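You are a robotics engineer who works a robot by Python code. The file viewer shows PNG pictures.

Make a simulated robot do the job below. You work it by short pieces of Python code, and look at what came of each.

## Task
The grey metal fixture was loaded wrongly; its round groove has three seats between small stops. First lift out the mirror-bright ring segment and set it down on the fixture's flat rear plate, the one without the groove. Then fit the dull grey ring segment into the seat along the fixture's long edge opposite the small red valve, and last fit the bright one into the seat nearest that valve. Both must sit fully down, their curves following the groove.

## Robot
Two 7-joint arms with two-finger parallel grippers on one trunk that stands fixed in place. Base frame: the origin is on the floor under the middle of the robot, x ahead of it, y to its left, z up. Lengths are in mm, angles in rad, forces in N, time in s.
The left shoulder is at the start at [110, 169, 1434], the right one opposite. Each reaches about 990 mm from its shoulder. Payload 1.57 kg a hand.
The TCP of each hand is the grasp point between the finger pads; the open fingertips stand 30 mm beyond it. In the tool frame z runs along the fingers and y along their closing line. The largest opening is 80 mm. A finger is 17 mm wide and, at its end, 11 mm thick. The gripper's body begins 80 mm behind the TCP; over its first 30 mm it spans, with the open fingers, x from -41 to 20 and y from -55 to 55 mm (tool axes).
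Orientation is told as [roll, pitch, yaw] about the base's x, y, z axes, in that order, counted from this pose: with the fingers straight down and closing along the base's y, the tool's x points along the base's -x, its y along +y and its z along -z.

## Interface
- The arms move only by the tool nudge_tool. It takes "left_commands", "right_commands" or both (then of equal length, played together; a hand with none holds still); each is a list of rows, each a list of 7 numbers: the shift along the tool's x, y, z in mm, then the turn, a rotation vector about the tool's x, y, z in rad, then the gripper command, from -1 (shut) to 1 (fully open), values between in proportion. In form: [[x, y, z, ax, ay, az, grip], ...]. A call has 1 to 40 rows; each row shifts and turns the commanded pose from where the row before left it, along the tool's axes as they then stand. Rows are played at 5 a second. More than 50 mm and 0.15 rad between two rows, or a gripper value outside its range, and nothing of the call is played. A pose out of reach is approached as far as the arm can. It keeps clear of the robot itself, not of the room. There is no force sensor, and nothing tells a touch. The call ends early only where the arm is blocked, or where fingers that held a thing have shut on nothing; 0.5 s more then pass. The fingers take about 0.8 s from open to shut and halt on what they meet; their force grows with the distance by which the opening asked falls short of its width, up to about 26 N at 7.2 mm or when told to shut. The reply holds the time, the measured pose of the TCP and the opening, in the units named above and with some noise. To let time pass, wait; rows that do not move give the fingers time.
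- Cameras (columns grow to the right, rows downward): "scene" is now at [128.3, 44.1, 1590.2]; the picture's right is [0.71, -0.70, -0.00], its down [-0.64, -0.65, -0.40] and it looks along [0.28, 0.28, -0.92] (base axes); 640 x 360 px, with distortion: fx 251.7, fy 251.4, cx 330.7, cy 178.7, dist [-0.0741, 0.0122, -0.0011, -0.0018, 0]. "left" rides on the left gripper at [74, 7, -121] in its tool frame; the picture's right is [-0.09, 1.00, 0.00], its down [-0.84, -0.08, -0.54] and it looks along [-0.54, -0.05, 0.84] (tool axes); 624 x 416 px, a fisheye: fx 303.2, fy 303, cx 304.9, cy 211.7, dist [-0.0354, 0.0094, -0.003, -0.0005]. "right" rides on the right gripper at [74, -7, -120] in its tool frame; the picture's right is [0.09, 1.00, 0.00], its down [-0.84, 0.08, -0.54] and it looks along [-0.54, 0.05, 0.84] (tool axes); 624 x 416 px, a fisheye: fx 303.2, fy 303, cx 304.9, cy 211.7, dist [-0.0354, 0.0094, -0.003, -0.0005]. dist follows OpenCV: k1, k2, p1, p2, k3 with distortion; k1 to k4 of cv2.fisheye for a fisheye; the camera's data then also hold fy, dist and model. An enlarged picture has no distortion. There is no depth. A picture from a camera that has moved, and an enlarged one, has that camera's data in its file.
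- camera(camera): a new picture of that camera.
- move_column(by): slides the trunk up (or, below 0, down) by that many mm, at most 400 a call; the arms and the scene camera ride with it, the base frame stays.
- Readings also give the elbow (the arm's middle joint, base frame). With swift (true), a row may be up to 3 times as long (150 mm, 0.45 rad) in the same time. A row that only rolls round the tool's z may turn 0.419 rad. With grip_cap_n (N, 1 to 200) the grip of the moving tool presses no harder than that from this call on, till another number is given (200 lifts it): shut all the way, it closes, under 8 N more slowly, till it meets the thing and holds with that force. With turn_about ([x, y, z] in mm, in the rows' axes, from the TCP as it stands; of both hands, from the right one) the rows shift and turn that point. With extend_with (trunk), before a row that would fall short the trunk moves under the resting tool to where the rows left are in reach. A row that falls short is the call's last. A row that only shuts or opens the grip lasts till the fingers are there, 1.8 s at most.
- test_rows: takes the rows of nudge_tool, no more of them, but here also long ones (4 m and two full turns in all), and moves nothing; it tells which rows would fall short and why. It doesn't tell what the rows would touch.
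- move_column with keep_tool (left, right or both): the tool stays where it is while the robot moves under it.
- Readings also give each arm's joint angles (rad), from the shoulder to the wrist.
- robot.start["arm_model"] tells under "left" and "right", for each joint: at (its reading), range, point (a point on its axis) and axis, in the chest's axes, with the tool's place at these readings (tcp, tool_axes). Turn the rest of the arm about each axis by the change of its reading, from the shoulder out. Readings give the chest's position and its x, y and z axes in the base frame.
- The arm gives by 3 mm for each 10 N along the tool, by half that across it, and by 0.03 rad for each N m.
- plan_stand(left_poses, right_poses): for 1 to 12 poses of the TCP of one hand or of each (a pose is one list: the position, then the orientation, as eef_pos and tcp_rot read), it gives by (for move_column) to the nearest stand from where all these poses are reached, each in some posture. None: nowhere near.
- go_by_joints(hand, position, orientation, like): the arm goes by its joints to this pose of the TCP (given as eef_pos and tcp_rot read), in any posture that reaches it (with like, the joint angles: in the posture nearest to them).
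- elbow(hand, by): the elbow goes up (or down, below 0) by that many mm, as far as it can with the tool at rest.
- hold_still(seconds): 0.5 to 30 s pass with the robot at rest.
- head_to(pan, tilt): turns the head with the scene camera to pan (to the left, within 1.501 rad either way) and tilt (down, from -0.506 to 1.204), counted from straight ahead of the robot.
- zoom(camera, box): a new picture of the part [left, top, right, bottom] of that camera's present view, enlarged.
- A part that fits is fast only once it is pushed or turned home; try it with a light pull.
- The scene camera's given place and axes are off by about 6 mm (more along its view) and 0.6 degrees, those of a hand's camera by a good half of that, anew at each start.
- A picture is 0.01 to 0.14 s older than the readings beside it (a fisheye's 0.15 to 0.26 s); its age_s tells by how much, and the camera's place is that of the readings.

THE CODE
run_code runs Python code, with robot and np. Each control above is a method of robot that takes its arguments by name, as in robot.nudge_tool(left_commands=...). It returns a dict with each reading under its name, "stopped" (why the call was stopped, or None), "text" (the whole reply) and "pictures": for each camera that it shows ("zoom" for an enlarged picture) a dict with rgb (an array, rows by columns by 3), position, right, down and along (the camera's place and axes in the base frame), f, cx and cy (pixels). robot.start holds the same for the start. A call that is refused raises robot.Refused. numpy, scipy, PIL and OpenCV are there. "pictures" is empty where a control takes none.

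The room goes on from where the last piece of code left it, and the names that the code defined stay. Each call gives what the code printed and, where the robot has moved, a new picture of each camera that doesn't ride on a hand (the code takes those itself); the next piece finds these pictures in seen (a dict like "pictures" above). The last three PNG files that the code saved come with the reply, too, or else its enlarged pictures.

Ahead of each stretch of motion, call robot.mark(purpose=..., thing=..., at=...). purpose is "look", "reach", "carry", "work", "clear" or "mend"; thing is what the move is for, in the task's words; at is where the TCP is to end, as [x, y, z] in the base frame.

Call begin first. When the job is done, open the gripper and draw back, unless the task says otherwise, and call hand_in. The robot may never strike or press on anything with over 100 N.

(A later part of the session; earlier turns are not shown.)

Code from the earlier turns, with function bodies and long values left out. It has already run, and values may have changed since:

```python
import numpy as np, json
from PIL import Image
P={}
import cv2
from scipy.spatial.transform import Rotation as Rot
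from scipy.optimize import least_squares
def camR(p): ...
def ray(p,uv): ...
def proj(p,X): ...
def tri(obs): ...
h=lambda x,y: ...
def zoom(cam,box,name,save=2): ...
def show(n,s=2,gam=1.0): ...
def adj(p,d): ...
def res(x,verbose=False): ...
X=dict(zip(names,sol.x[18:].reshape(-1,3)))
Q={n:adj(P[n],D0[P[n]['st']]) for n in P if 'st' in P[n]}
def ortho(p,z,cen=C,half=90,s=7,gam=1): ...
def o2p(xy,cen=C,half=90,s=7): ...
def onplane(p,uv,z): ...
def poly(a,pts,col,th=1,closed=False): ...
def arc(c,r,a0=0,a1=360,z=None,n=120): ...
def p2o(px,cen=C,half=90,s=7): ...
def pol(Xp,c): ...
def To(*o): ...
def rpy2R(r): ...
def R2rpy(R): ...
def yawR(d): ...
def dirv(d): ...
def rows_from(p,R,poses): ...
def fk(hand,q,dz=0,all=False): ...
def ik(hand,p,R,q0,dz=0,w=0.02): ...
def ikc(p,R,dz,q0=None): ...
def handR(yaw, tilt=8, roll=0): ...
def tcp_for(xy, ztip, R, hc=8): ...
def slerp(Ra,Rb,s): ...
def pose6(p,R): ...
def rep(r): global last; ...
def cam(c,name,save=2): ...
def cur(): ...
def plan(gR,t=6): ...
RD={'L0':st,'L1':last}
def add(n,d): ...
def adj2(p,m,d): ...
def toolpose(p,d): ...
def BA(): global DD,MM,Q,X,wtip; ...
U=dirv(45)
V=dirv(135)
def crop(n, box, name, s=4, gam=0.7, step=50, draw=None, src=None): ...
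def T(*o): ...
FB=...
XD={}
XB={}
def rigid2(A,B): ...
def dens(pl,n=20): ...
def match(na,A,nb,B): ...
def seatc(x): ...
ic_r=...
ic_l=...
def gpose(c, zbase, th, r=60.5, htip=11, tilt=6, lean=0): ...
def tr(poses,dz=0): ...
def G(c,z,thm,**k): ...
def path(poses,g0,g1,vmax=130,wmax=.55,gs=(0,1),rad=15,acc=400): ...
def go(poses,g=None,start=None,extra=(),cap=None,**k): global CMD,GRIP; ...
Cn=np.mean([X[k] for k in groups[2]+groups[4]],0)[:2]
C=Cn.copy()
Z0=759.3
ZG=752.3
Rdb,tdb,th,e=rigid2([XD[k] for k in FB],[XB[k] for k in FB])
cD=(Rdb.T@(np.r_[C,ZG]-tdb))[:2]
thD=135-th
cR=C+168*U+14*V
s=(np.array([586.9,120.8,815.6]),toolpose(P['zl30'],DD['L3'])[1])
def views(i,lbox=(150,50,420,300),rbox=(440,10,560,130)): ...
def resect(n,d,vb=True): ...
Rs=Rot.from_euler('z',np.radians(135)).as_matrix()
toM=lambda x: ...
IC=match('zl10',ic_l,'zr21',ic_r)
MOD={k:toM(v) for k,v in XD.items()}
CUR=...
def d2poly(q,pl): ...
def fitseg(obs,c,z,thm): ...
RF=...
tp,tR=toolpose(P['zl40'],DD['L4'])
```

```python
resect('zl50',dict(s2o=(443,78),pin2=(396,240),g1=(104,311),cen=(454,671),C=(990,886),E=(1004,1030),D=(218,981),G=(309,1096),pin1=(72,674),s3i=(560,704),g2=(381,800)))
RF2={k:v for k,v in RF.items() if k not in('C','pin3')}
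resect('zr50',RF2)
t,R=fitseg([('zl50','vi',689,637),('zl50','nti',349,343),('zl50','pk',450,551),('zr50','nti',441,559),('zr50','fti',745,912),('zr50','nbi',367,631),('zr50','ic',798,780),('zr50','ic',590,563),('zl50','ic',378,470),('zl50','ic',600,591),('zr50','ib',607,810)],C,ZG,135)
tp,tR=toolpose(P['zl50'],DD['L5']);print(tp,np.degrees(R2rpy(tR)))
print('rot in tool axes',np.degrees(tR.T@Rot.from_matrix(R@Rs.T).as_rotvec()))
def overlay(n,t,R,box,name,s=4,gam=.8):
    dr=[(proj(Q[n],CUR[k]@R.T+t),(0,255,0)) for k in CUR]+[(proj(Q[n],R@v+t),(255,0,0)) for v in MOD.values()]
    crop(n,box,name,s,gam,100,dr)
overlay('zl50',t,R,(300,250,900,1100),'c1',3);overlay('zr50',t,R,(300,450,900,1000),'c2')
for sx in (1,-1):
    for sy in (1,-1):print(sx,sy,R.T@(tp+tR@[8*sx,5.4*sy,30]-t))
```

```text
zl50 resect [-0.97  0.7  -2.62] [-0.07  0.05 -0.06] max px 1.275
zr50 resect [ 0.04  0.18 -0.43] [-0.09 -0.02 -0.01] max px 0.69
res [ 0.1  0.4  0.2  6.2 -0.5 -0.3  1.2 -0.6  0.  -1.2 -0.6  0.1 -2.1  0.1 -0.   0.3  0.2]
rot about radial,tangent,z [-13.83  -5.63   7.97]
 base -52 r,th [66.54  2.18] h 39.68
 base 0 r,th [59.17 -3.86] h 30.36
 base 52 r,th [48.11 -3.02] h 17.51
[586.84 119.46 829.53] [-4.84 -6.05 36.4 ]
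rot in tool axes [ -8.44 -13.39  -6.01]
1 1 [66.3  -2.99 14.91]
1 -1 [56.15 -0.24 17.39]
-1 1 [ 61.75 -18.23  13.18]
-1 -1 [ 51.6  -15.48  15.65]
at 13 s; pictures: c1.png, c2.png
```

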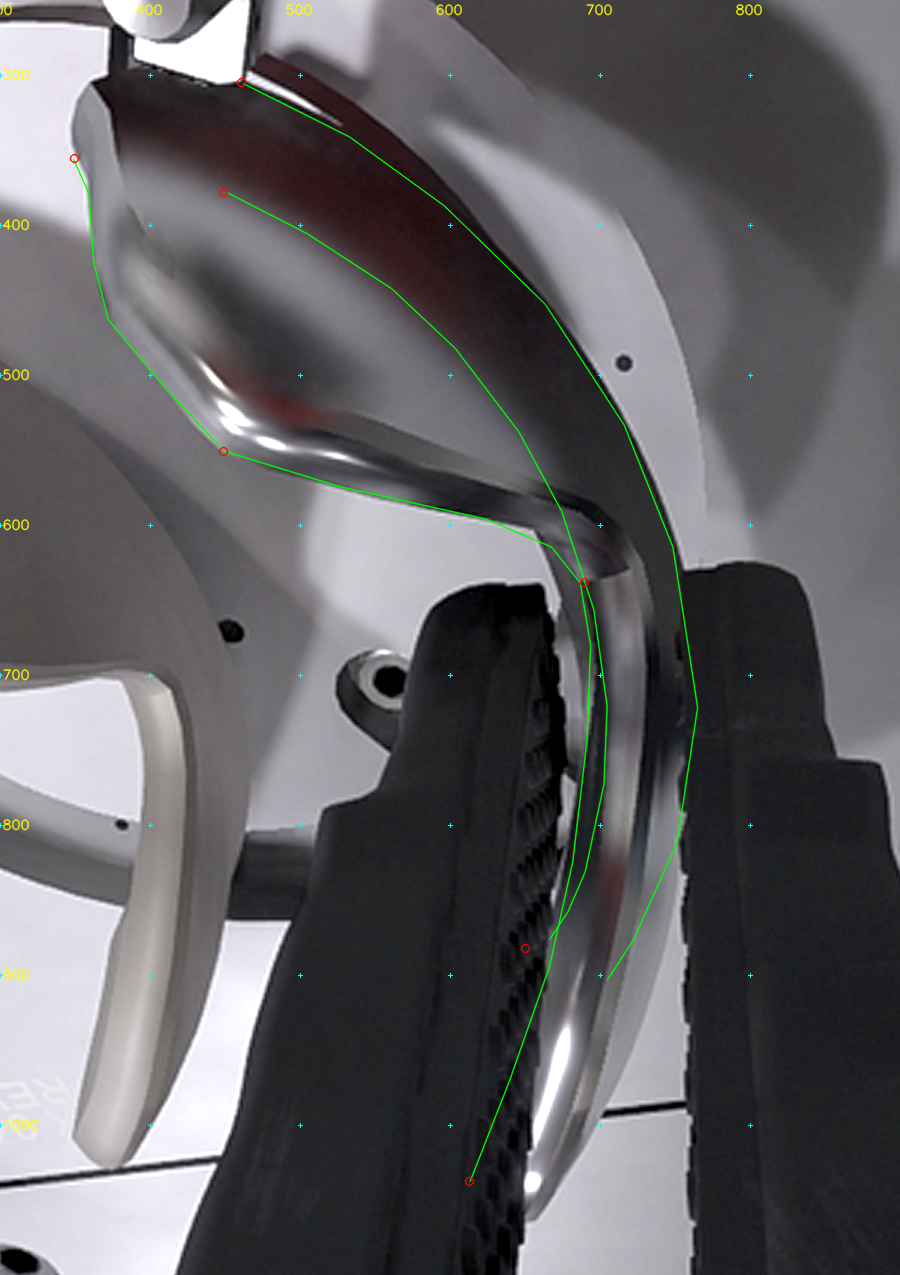

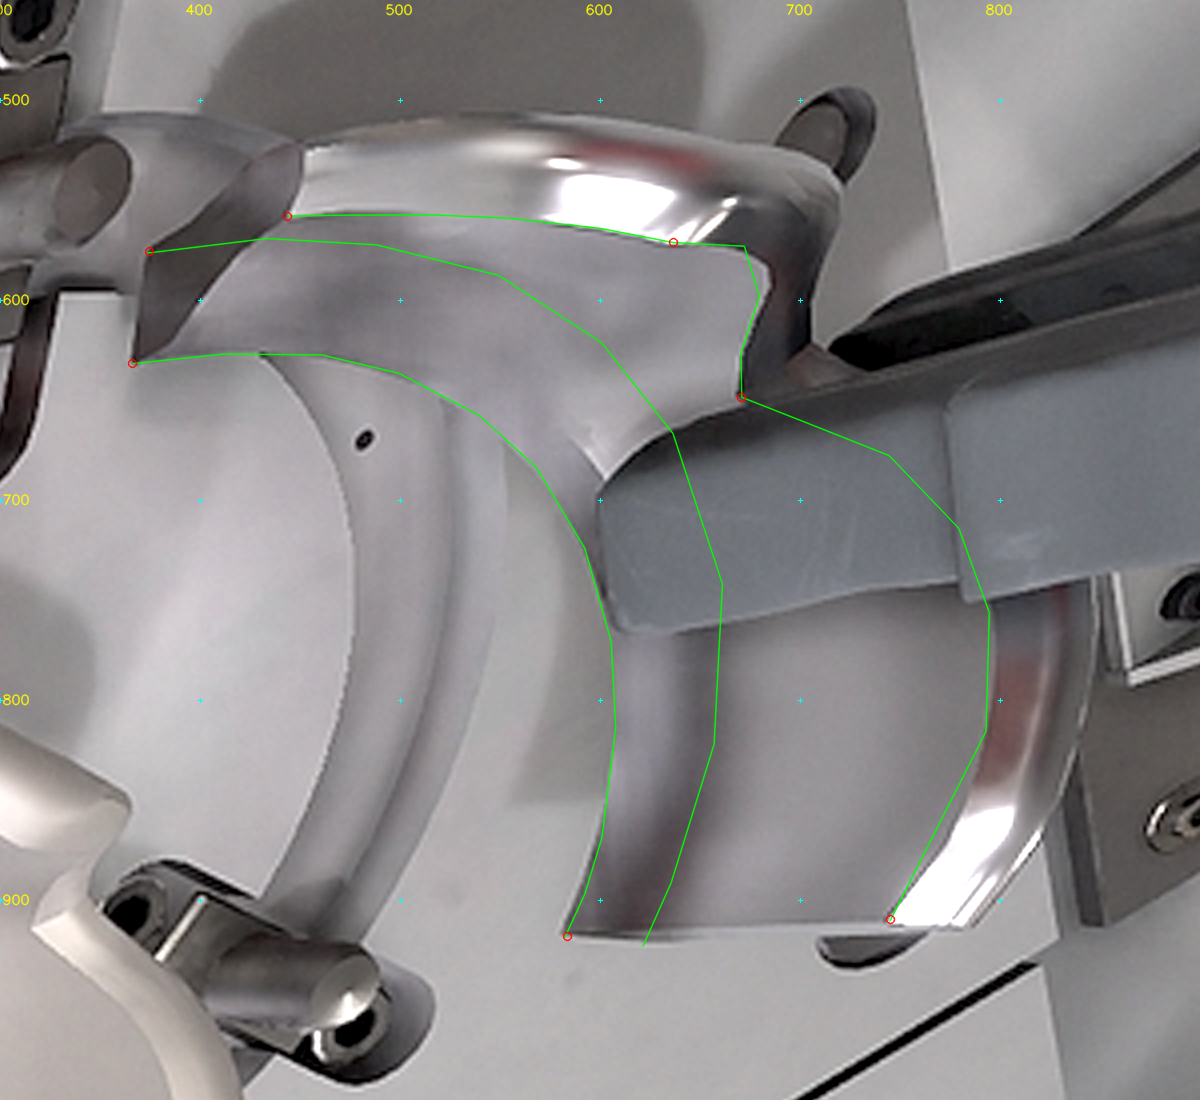

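```python
views(6)
print(P['zl60']['position'],P['zl50']['position'],P['zl60']['age_s'])
a=P['zl50']['rgb'].astype(float).mean(2);b=P['zl60']['rgb'].astype(float).mean(2)
Image.fromarray(np.stack([a,b,b],-1).astype(np.uint8)).resize((1248,1248),Image.LANCZOS).save('c1.png')
print(robot.camera(camera='left')['text'])
```

```text
zl60 1.87 times;  566.9 366.6 408.2 (624, 624, 3)
zr60 1.88 times;  569.1 -282.7 755.8 (624, 624, 3)
[508.7  81.  943.2] [508.7  81.  943.2] 0.2
taken
at 13 s; pictures: zl60.png, zr60.png, c1.png
```

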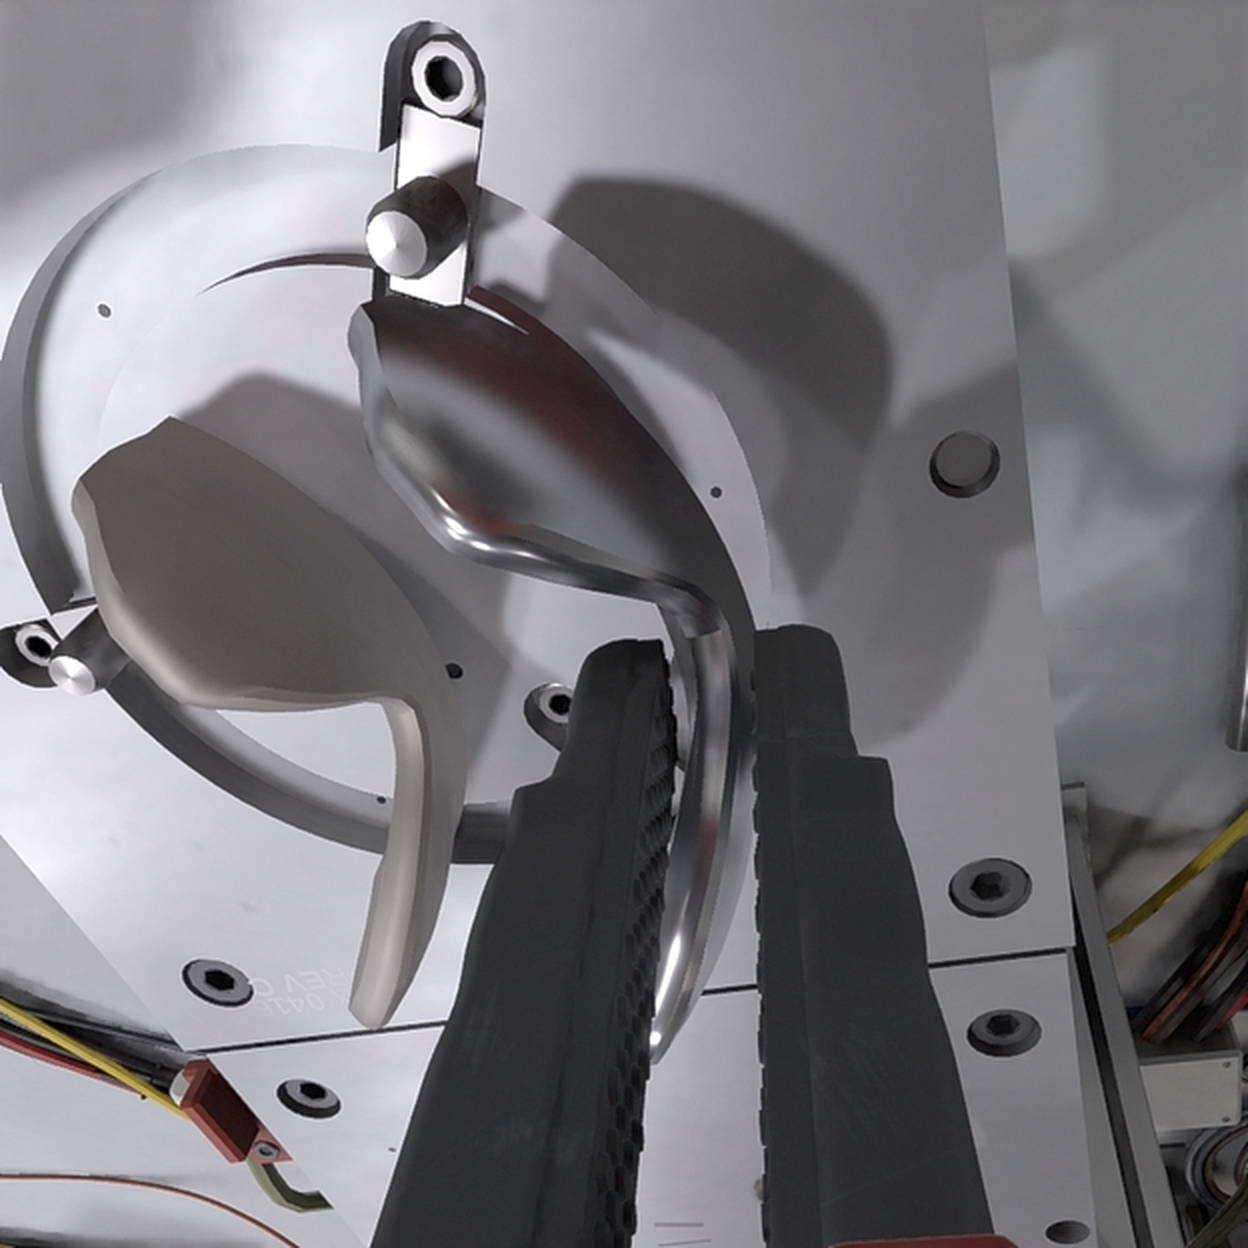

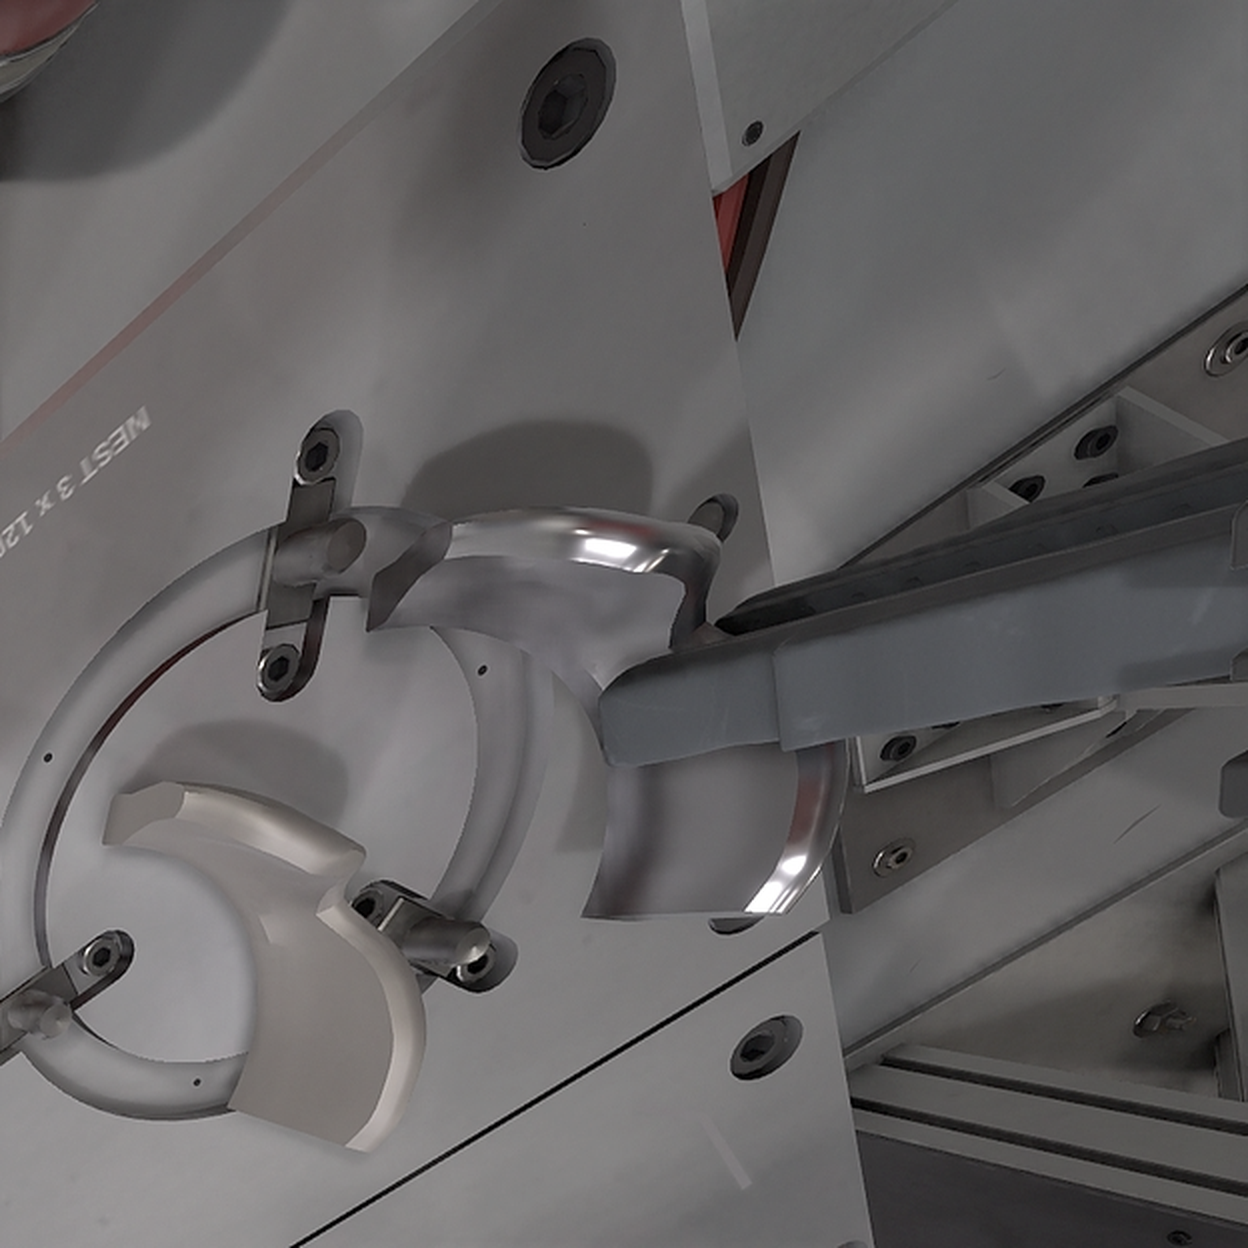

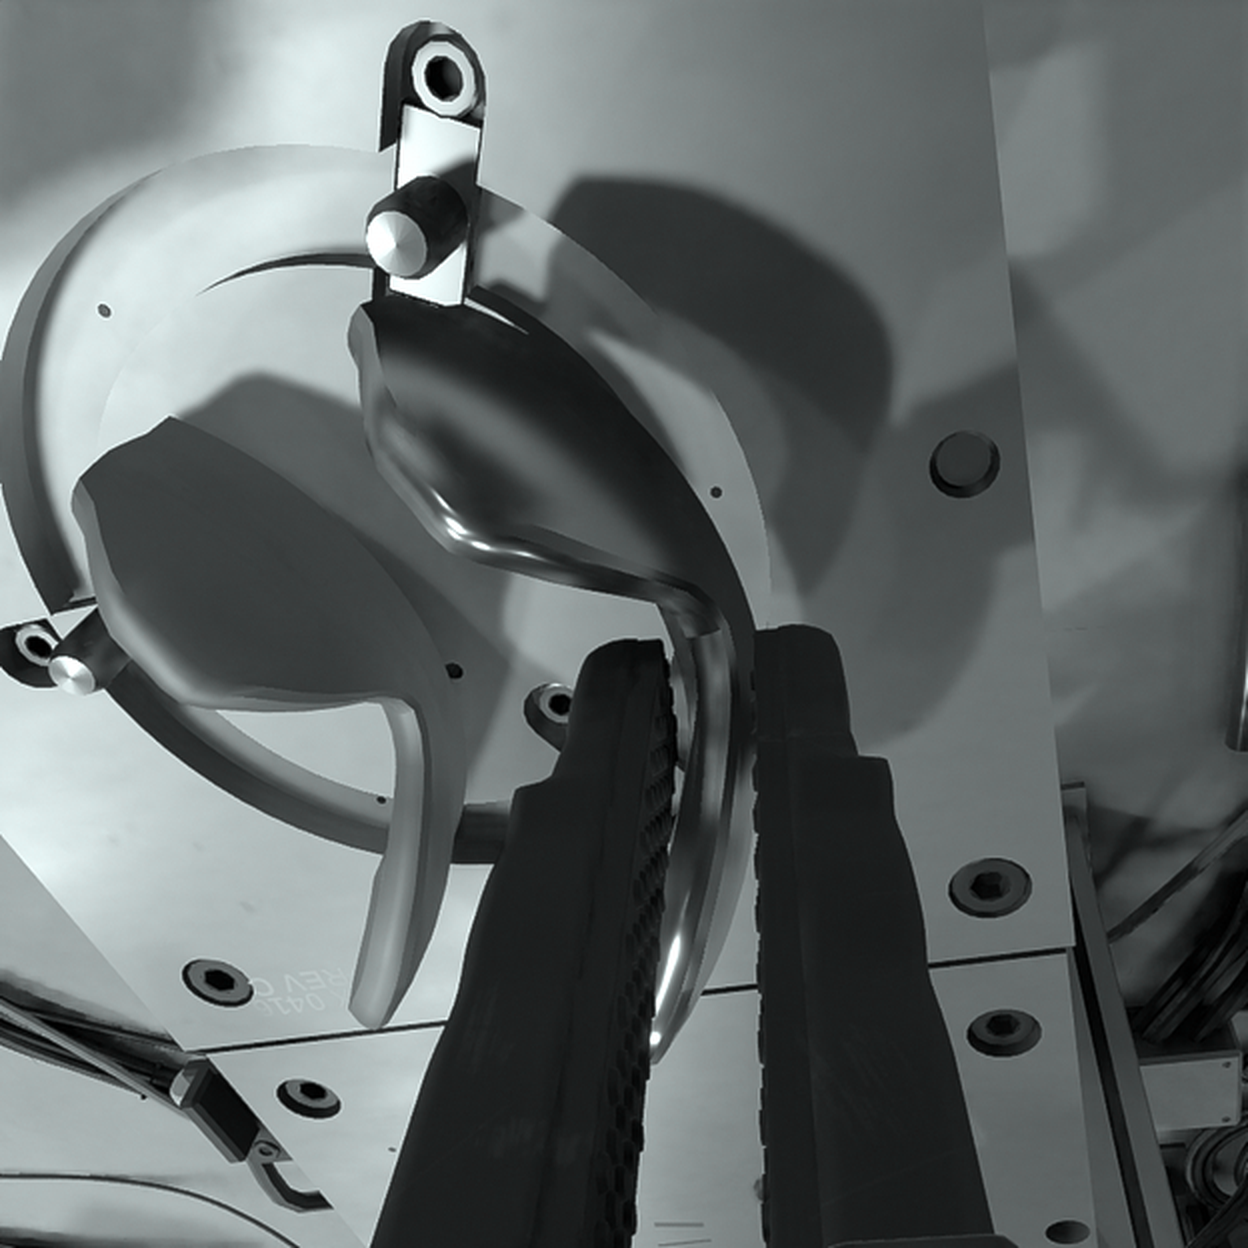

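```python
tH=tR.T@(t-tp);RH=tR.T@R   # segment in the tool frame
def hand_for(c,z,thm,tH,RH):
    Rw=Rot.from_euler('z',np.radians(thm)).as_matrix();Rt=Rw@RH.T;return np.r_[c,z]-Rt@tH,Rt
ZR=759.6
end=hand_for(cR,ZR,138,tH,RH);print(end[0],np.degrees(R2rpy(end[1])))
s=CMD
w1=(s[0]+[3,4,14],s[1]);w2=(end[0]+[0,0,40],end[1]);w3=(end[0]+[0,0,12],end[1])
robot.mark(purpose='carry',thing='mirror-bright ring segment',at=[float(v) for v in end[0]])
go([w1,w2,w3],start=s,vmax=110,acc=250,rad=22,extra=[-1])
views(7,rbox=(480,90,590,220))
```

```text
[697.15 253.07 803.9 ] [-13.33   6.23  31.37]
None 16.3 [699.8 252.7 816. ] [-13.24   6.07  31.  ] 10.5 [0.578, 0.475, -0.213, 0.028, 0.192, -0.518, 0.393] [5.4, 0.3, 1229.1]
rows 13 err [ 2.65 -0.37  0.1 ] [ 0.16 -0.08 -0.39]
zl70 1.87 times;  566.9 366.6 408.2 (624, 624, 3)
zr70 2.12 times;  644.2 -426.2 522.4 (624, 624, 3)
at 16 s; pictures: scene, zl70.png, zr70.png
```

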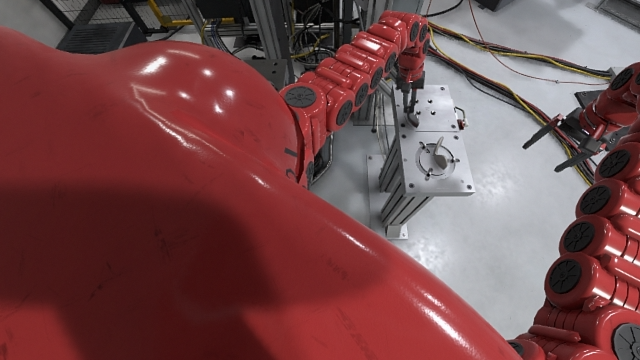

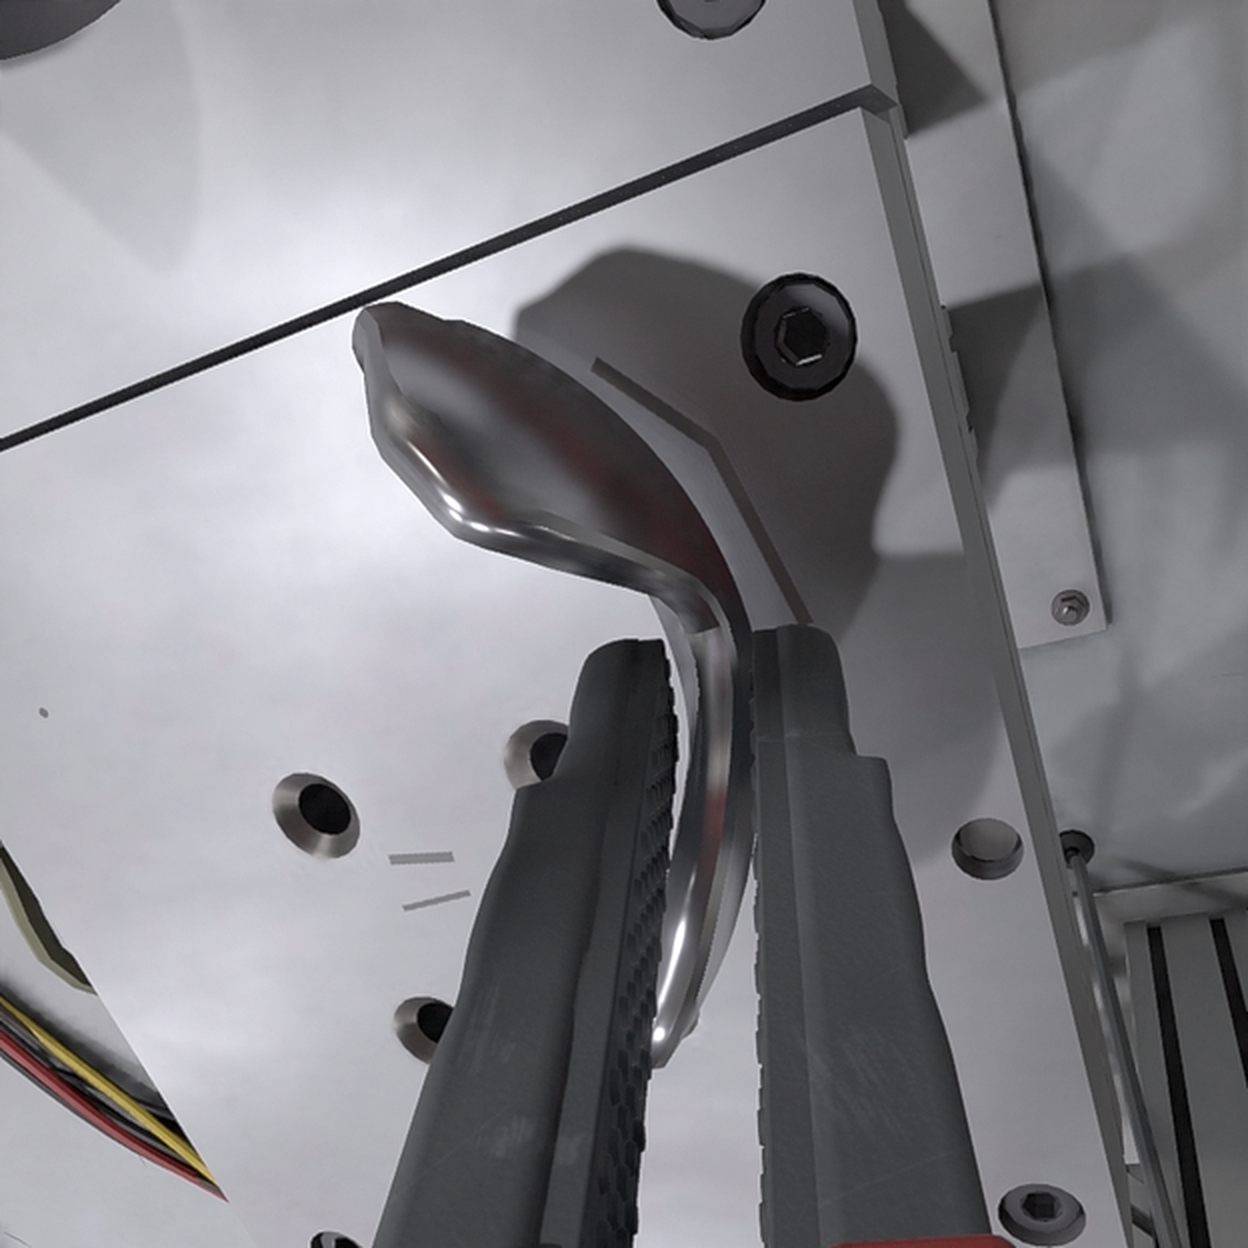

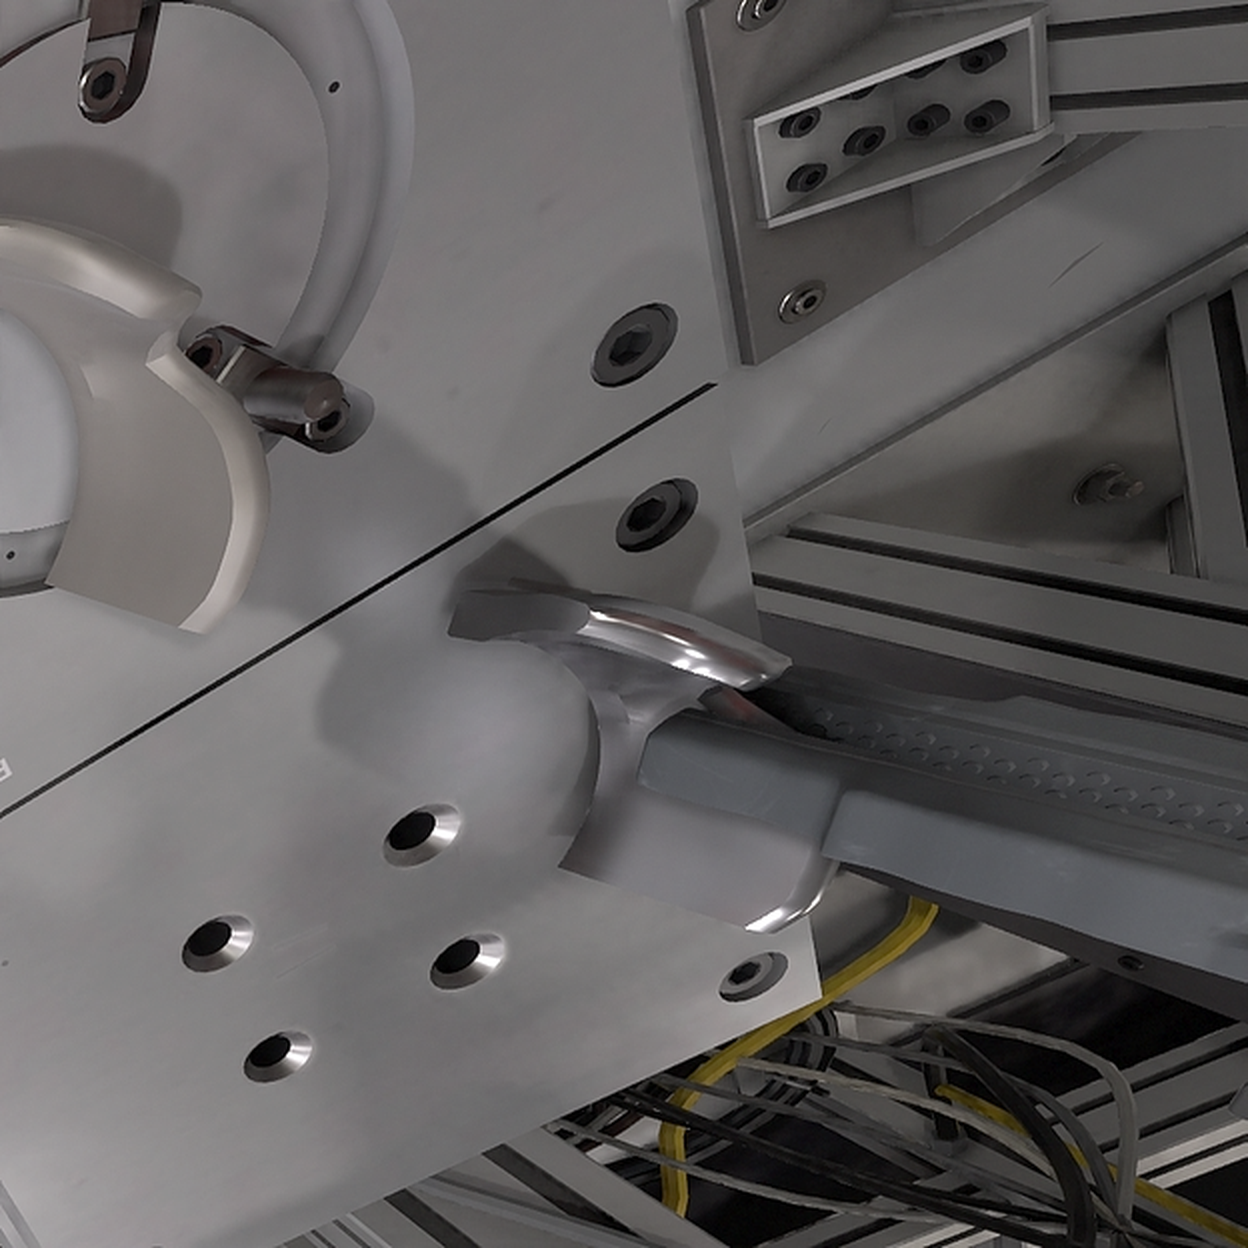

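```python
resect('zl70',dict(E=(802,334),h2=(316,815),H=(1042,1211),c=(871,85)))
resect('zr70',dict(s2i=(103,86),g2=(10,554),C=(631,344),E=(654,515),h1=(423,834),h2=(218,942),h3=(468,961),h4=(279,1056),H=(751,976),e=(823,995)))
t,R=fitseg([('zl70','vi',690,634),('zl70','pk',455,536),('zl70','nbo',464,322),('zr70','nti',579,628),('zr70','fti',744,929),('zr70','nbi',447,635),('zr70','nbo',461,592),('zr70','fbi',559,865),('zl70','ic',381,462),('zl70','ic',600,581),('zr70','ib',599,760)],cR,ZR,138)
tp,tR=toolpose(P['zl70'],DD['L7']);print(tp,np.degrees(R2rpy(tR)))
tH2=tR.T@(t-tp);RH2=tR.T@R;print('change in hand',np.degrees(Rot.from_matrix(RH2@RH.T).as_rotvec()))
for sx in (1,-1):
    for sy in (1,-1):print(sx,sy,R.T@(tp+tR@[8*sx,5.3*sy,30]-t))
for k in ['nbi','nbo','fbi']:w=(R@MOD[k]+t)[:2]-C;print(k,w@U,w@V)
e2=hand_for(t[:2],ZR,138,tH2,RH2);print(e2[0],np.degrees(R2rpy(e2[1])))
overlay('zl70',t,R,(300,250,900,1100),'c1',3);overlay('zr70',t,R,(400,550,900,1000),'c2')
zoom('scene',[390,85,440,135],'zs70');P['zs70']['st']='S7'
```

```text
zl70 resect [ 0.34 -0.07 -0.7 ] [-0.11 -0.03 -0.11] max px 1.85
zr70 resect [ 0.14 -0.54  0.78] [-0.04  0.03  0.05] max px 1.27
res [ 0.2  0.4 -0.   0.4 -0.8 -1.4 -3.3  3.1 -0.8 -0.3  0.1  0.   1.3  0.2  2.9  3.2  1.9  0.3 -0.1]
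rot about radial,tangent,z [-2.69  1.88  0.98]
 base -52 r,th [58.9  -3.73] h 12.5
 base 0 r,th [54.53 -3.21] h 9.66
 base 52 r,th [52.4   0.98] h 8.28
[700.2  253.15 815.2 ] [-13.29   6.13  30.94]
change in hand [ 1.21 -3.24 -0.56]
1 1 [66.56 -3.02 16.75]
1 -1 [56.59 -0.18 18.97]
-1 1 [ 61.7  -18.05  14.17]
-1 -1 [ 51.74 -15.21  16.4 ]
nbi 128.58474380527215 40.24104315460326
nbo 120.25828206330443 45.938640354798174
fbi 211.38067185443427 45.372829752479106
[703.62 254.39 805.1 ] [-12.29   9.26  30.1 ]
zs70 6.88 times;  1731.8 -271.8 661.0 (358, 640, 3)
at 16 s; pictures: c1.png, c2.png, zs70.png
```

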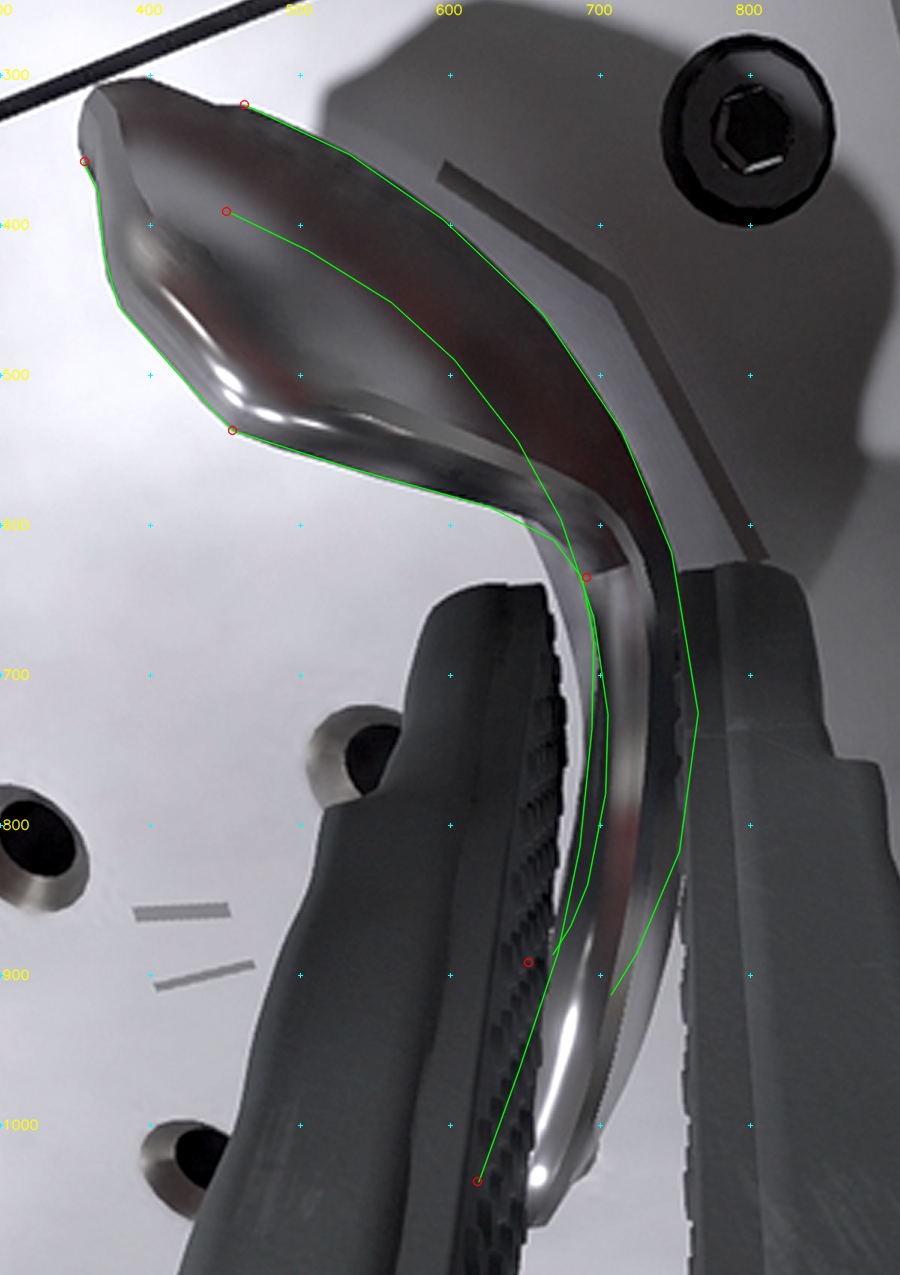

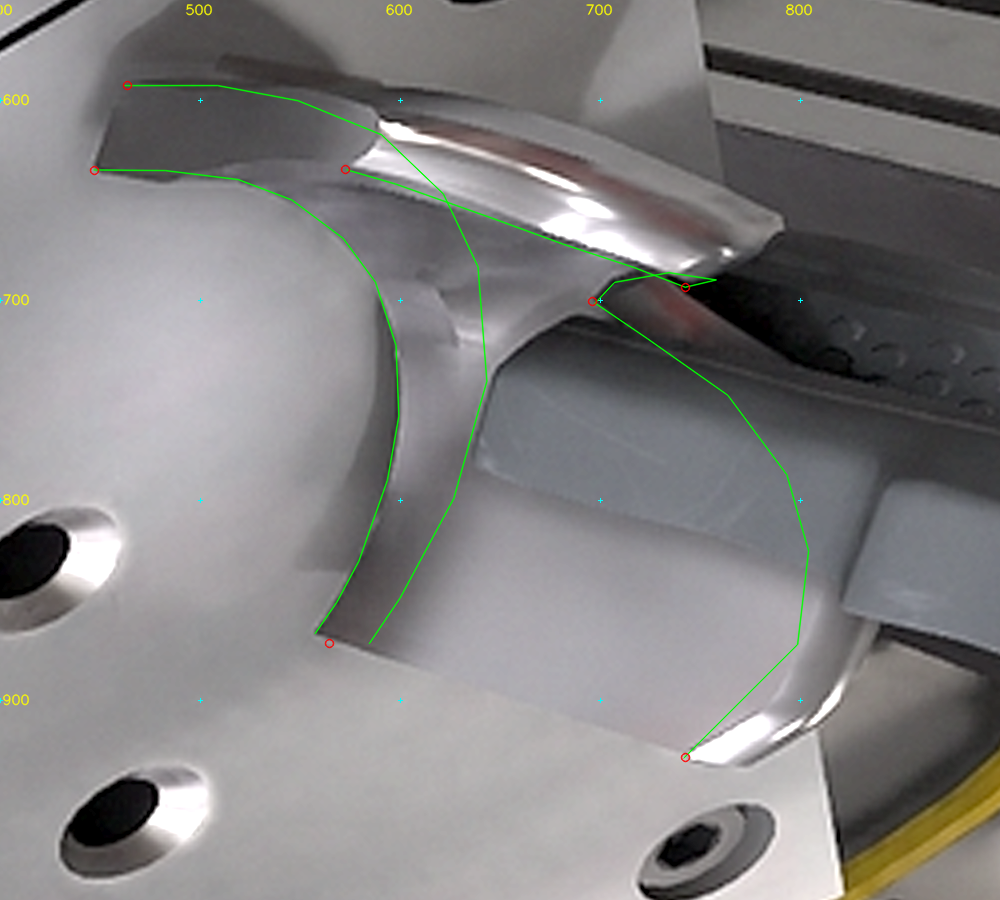

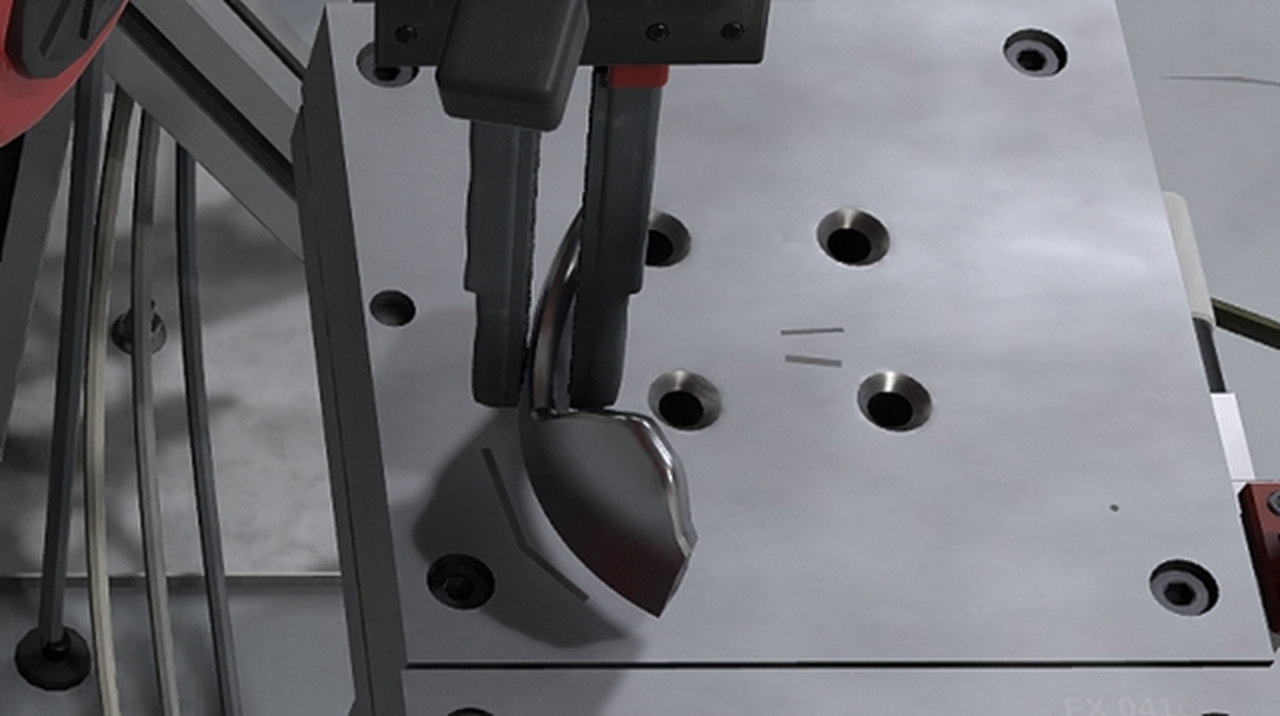

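```python
MOD['fbi']=np.array([31.9,-42.4,2.2])
e2=hand_for(t[:2]+4*U,ZR-.5,138.5,tH2,RH2)
robot.mark(purpose='carry',thing='mirror-bright ring segment',at=[float(v) for v in e2[0]])
go([(e2[0]+[0,0,4],e2[1]),e2],start=(tp+[0,0,.3],tR),vmax=22,wmax=.2,rad=3,extra=[-1])
views(8,rbox=(480,90,590,220))
zoom('scene',[390,85,440,135],'zs80');P['zs80']['st']='S8'
```

```text
NOT PLAYED left hand would fall short: row 3 (row 3: the arm can't take that pose from this posture; short by 4.0 mm and 0.017 rad; the last pose is in reach with the trunk moved by -100.0 mm; with extend_with the robot looks for a place from which the rows are in reach)
zl80 1.87 times;  566.9 366.6 408.2 (624, 624, 3)
zr80 2.12 times;  644.2 -426.2 522.4 (624, 624, 3)
zs80 6.88 times;  1731.8 -271.8 661.0 (358, 640, 3)
at 16 s; pictures: scene, zl80.png, zr80.png, zs80.png
```

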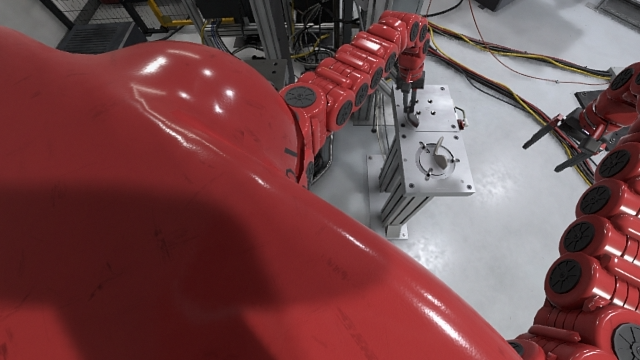

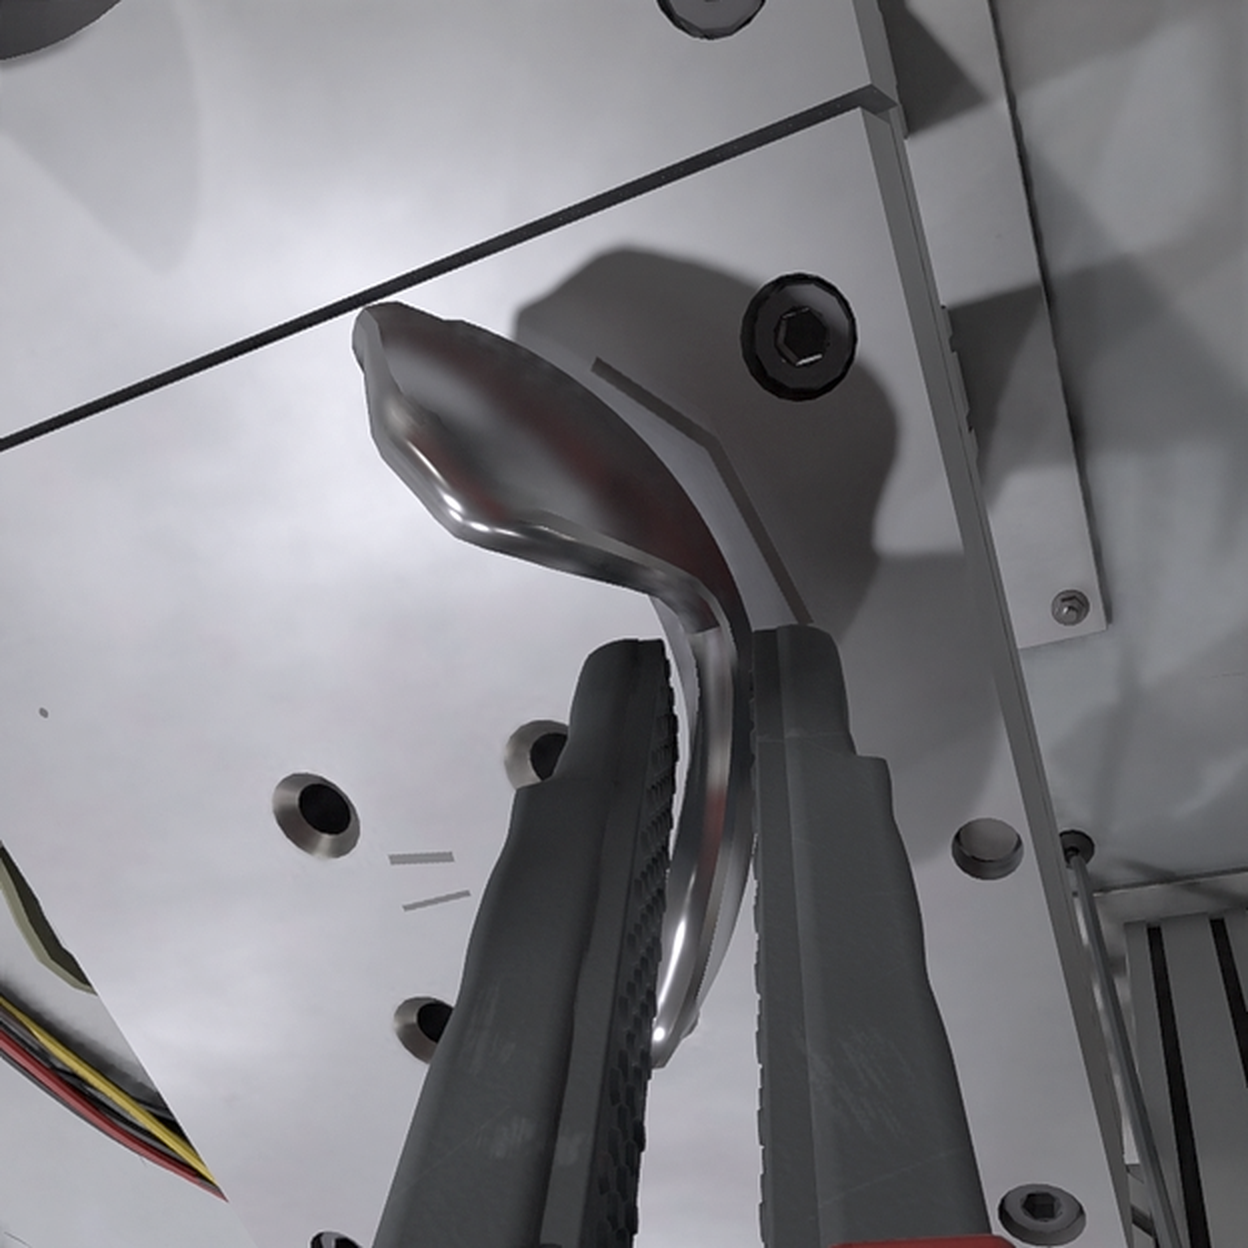

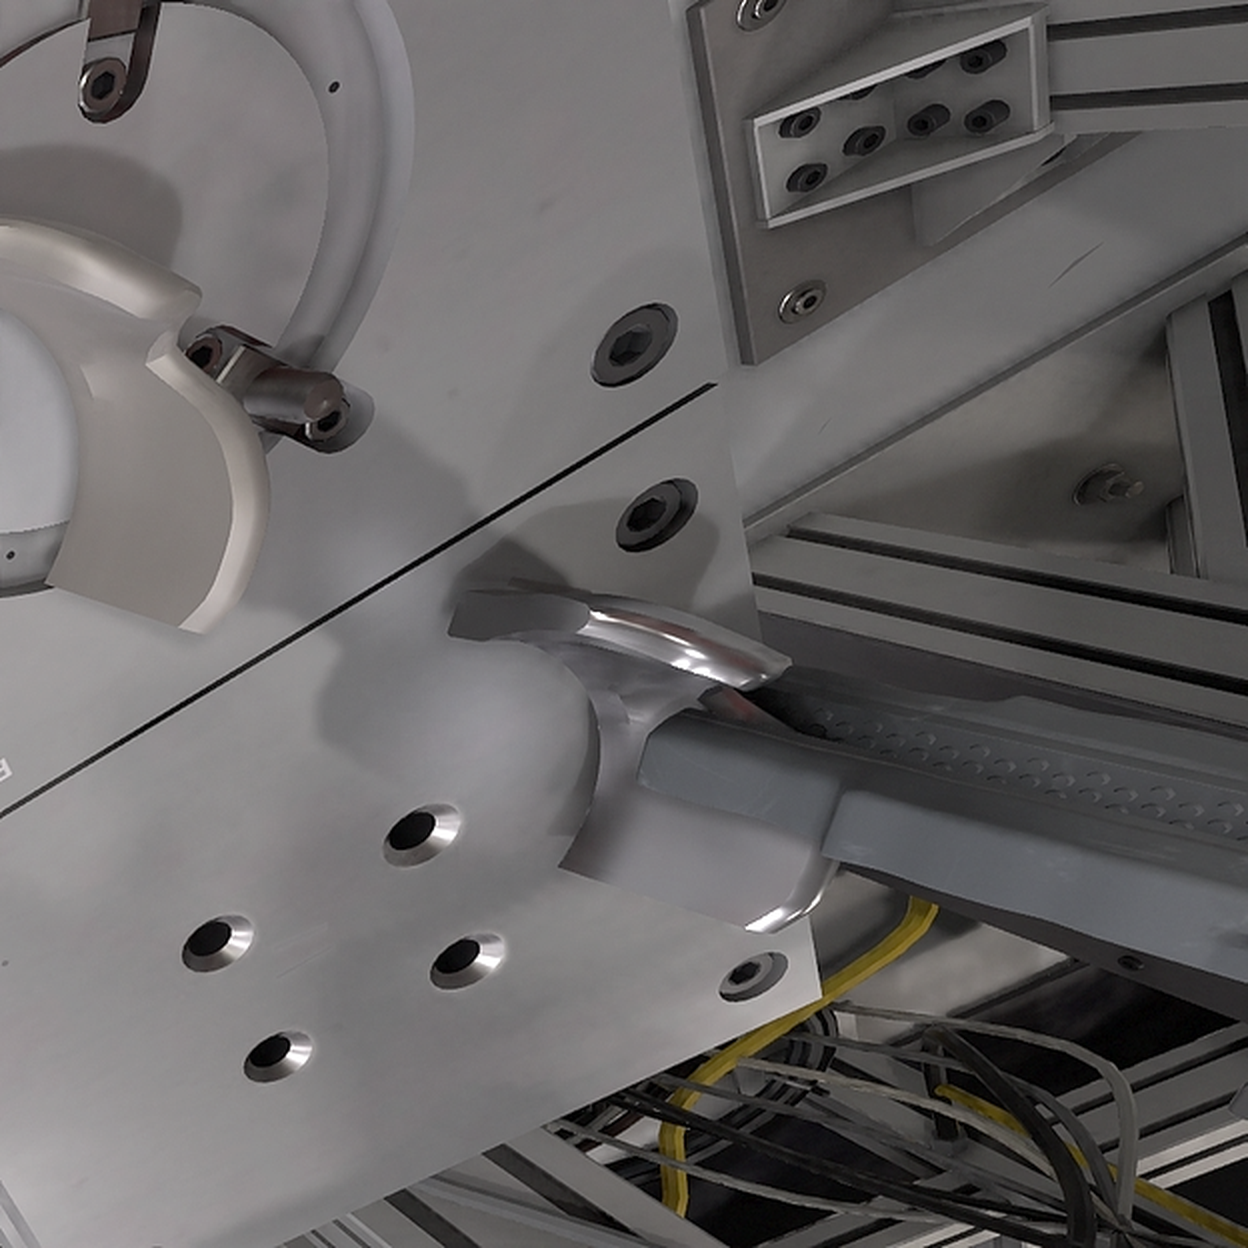

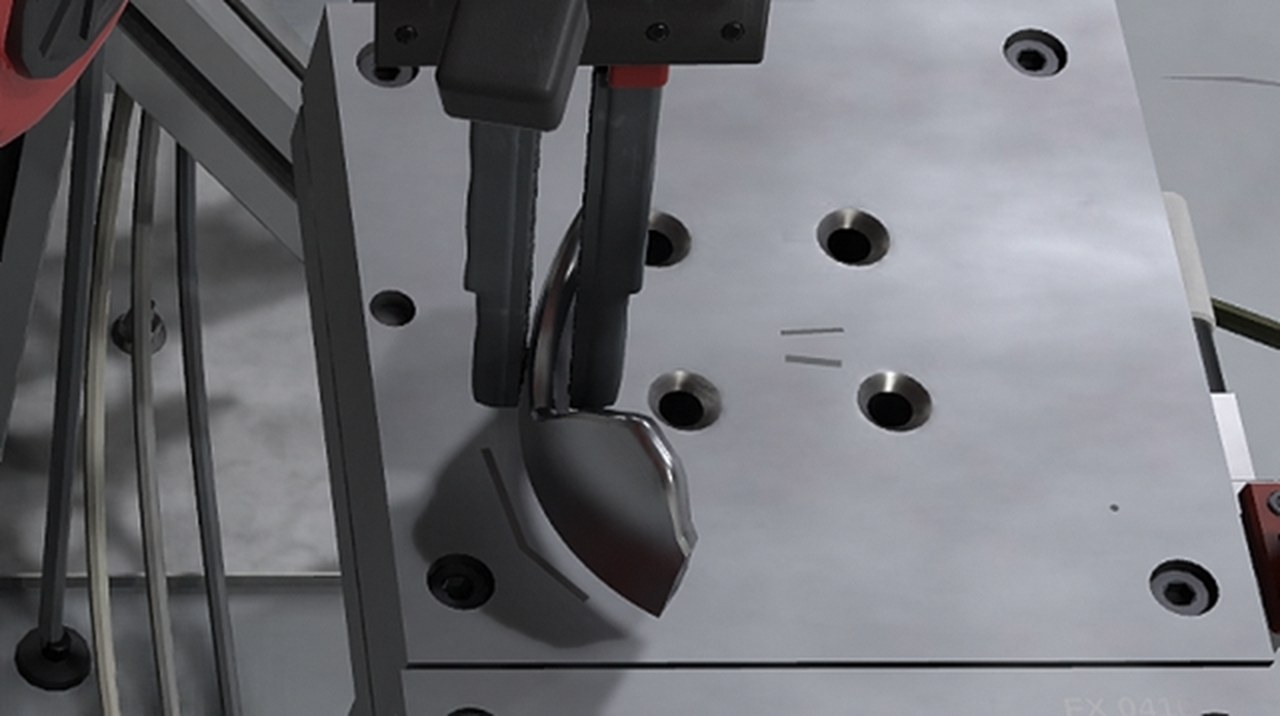

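```python
s=(tp+[0,0,.3],tR)
e3=(s[0]+np.r_[2*U+3*V,-11],tR)
robot.mark(purpose='carry',thing='mirror-bright ring segment',at=[float(v) for v in e3[0]])
if go([(e3[0]+[0,0,4],tR),e3],start=s,vmax=22,wmax=.2,rad=3,extra=[-1]):
    views(8,rbox=(480,90,590,220))
    zoom('scene',[390,85,440,135],'zs80');P['zs80']['st']='S8'
```

```text
None 17.4 [699.5 255.3 806.6] [-13.35   6.3   31.  ] 10.4 [0.531, 0.473, -0.176, 0.023, 0.204, -0.511, 0.361] [4.3, 0.4, 1228.6]
rows 4 err [ 0.   -1.39  2.1 ] [-0.14  0.11  0.06]
zl80 1.87 times;  566.9 366.6 408.2 (624, 624, 3)
zr80 2.12 times;  644.2 -426.2 522.4 (624, 624, 3)
zs80 6.88 times;  1731.8 -271.8 661.0 (358, 640, 3)
at 17 s; pictures: scene, zl80.png, zr80.png, zs80.png
```

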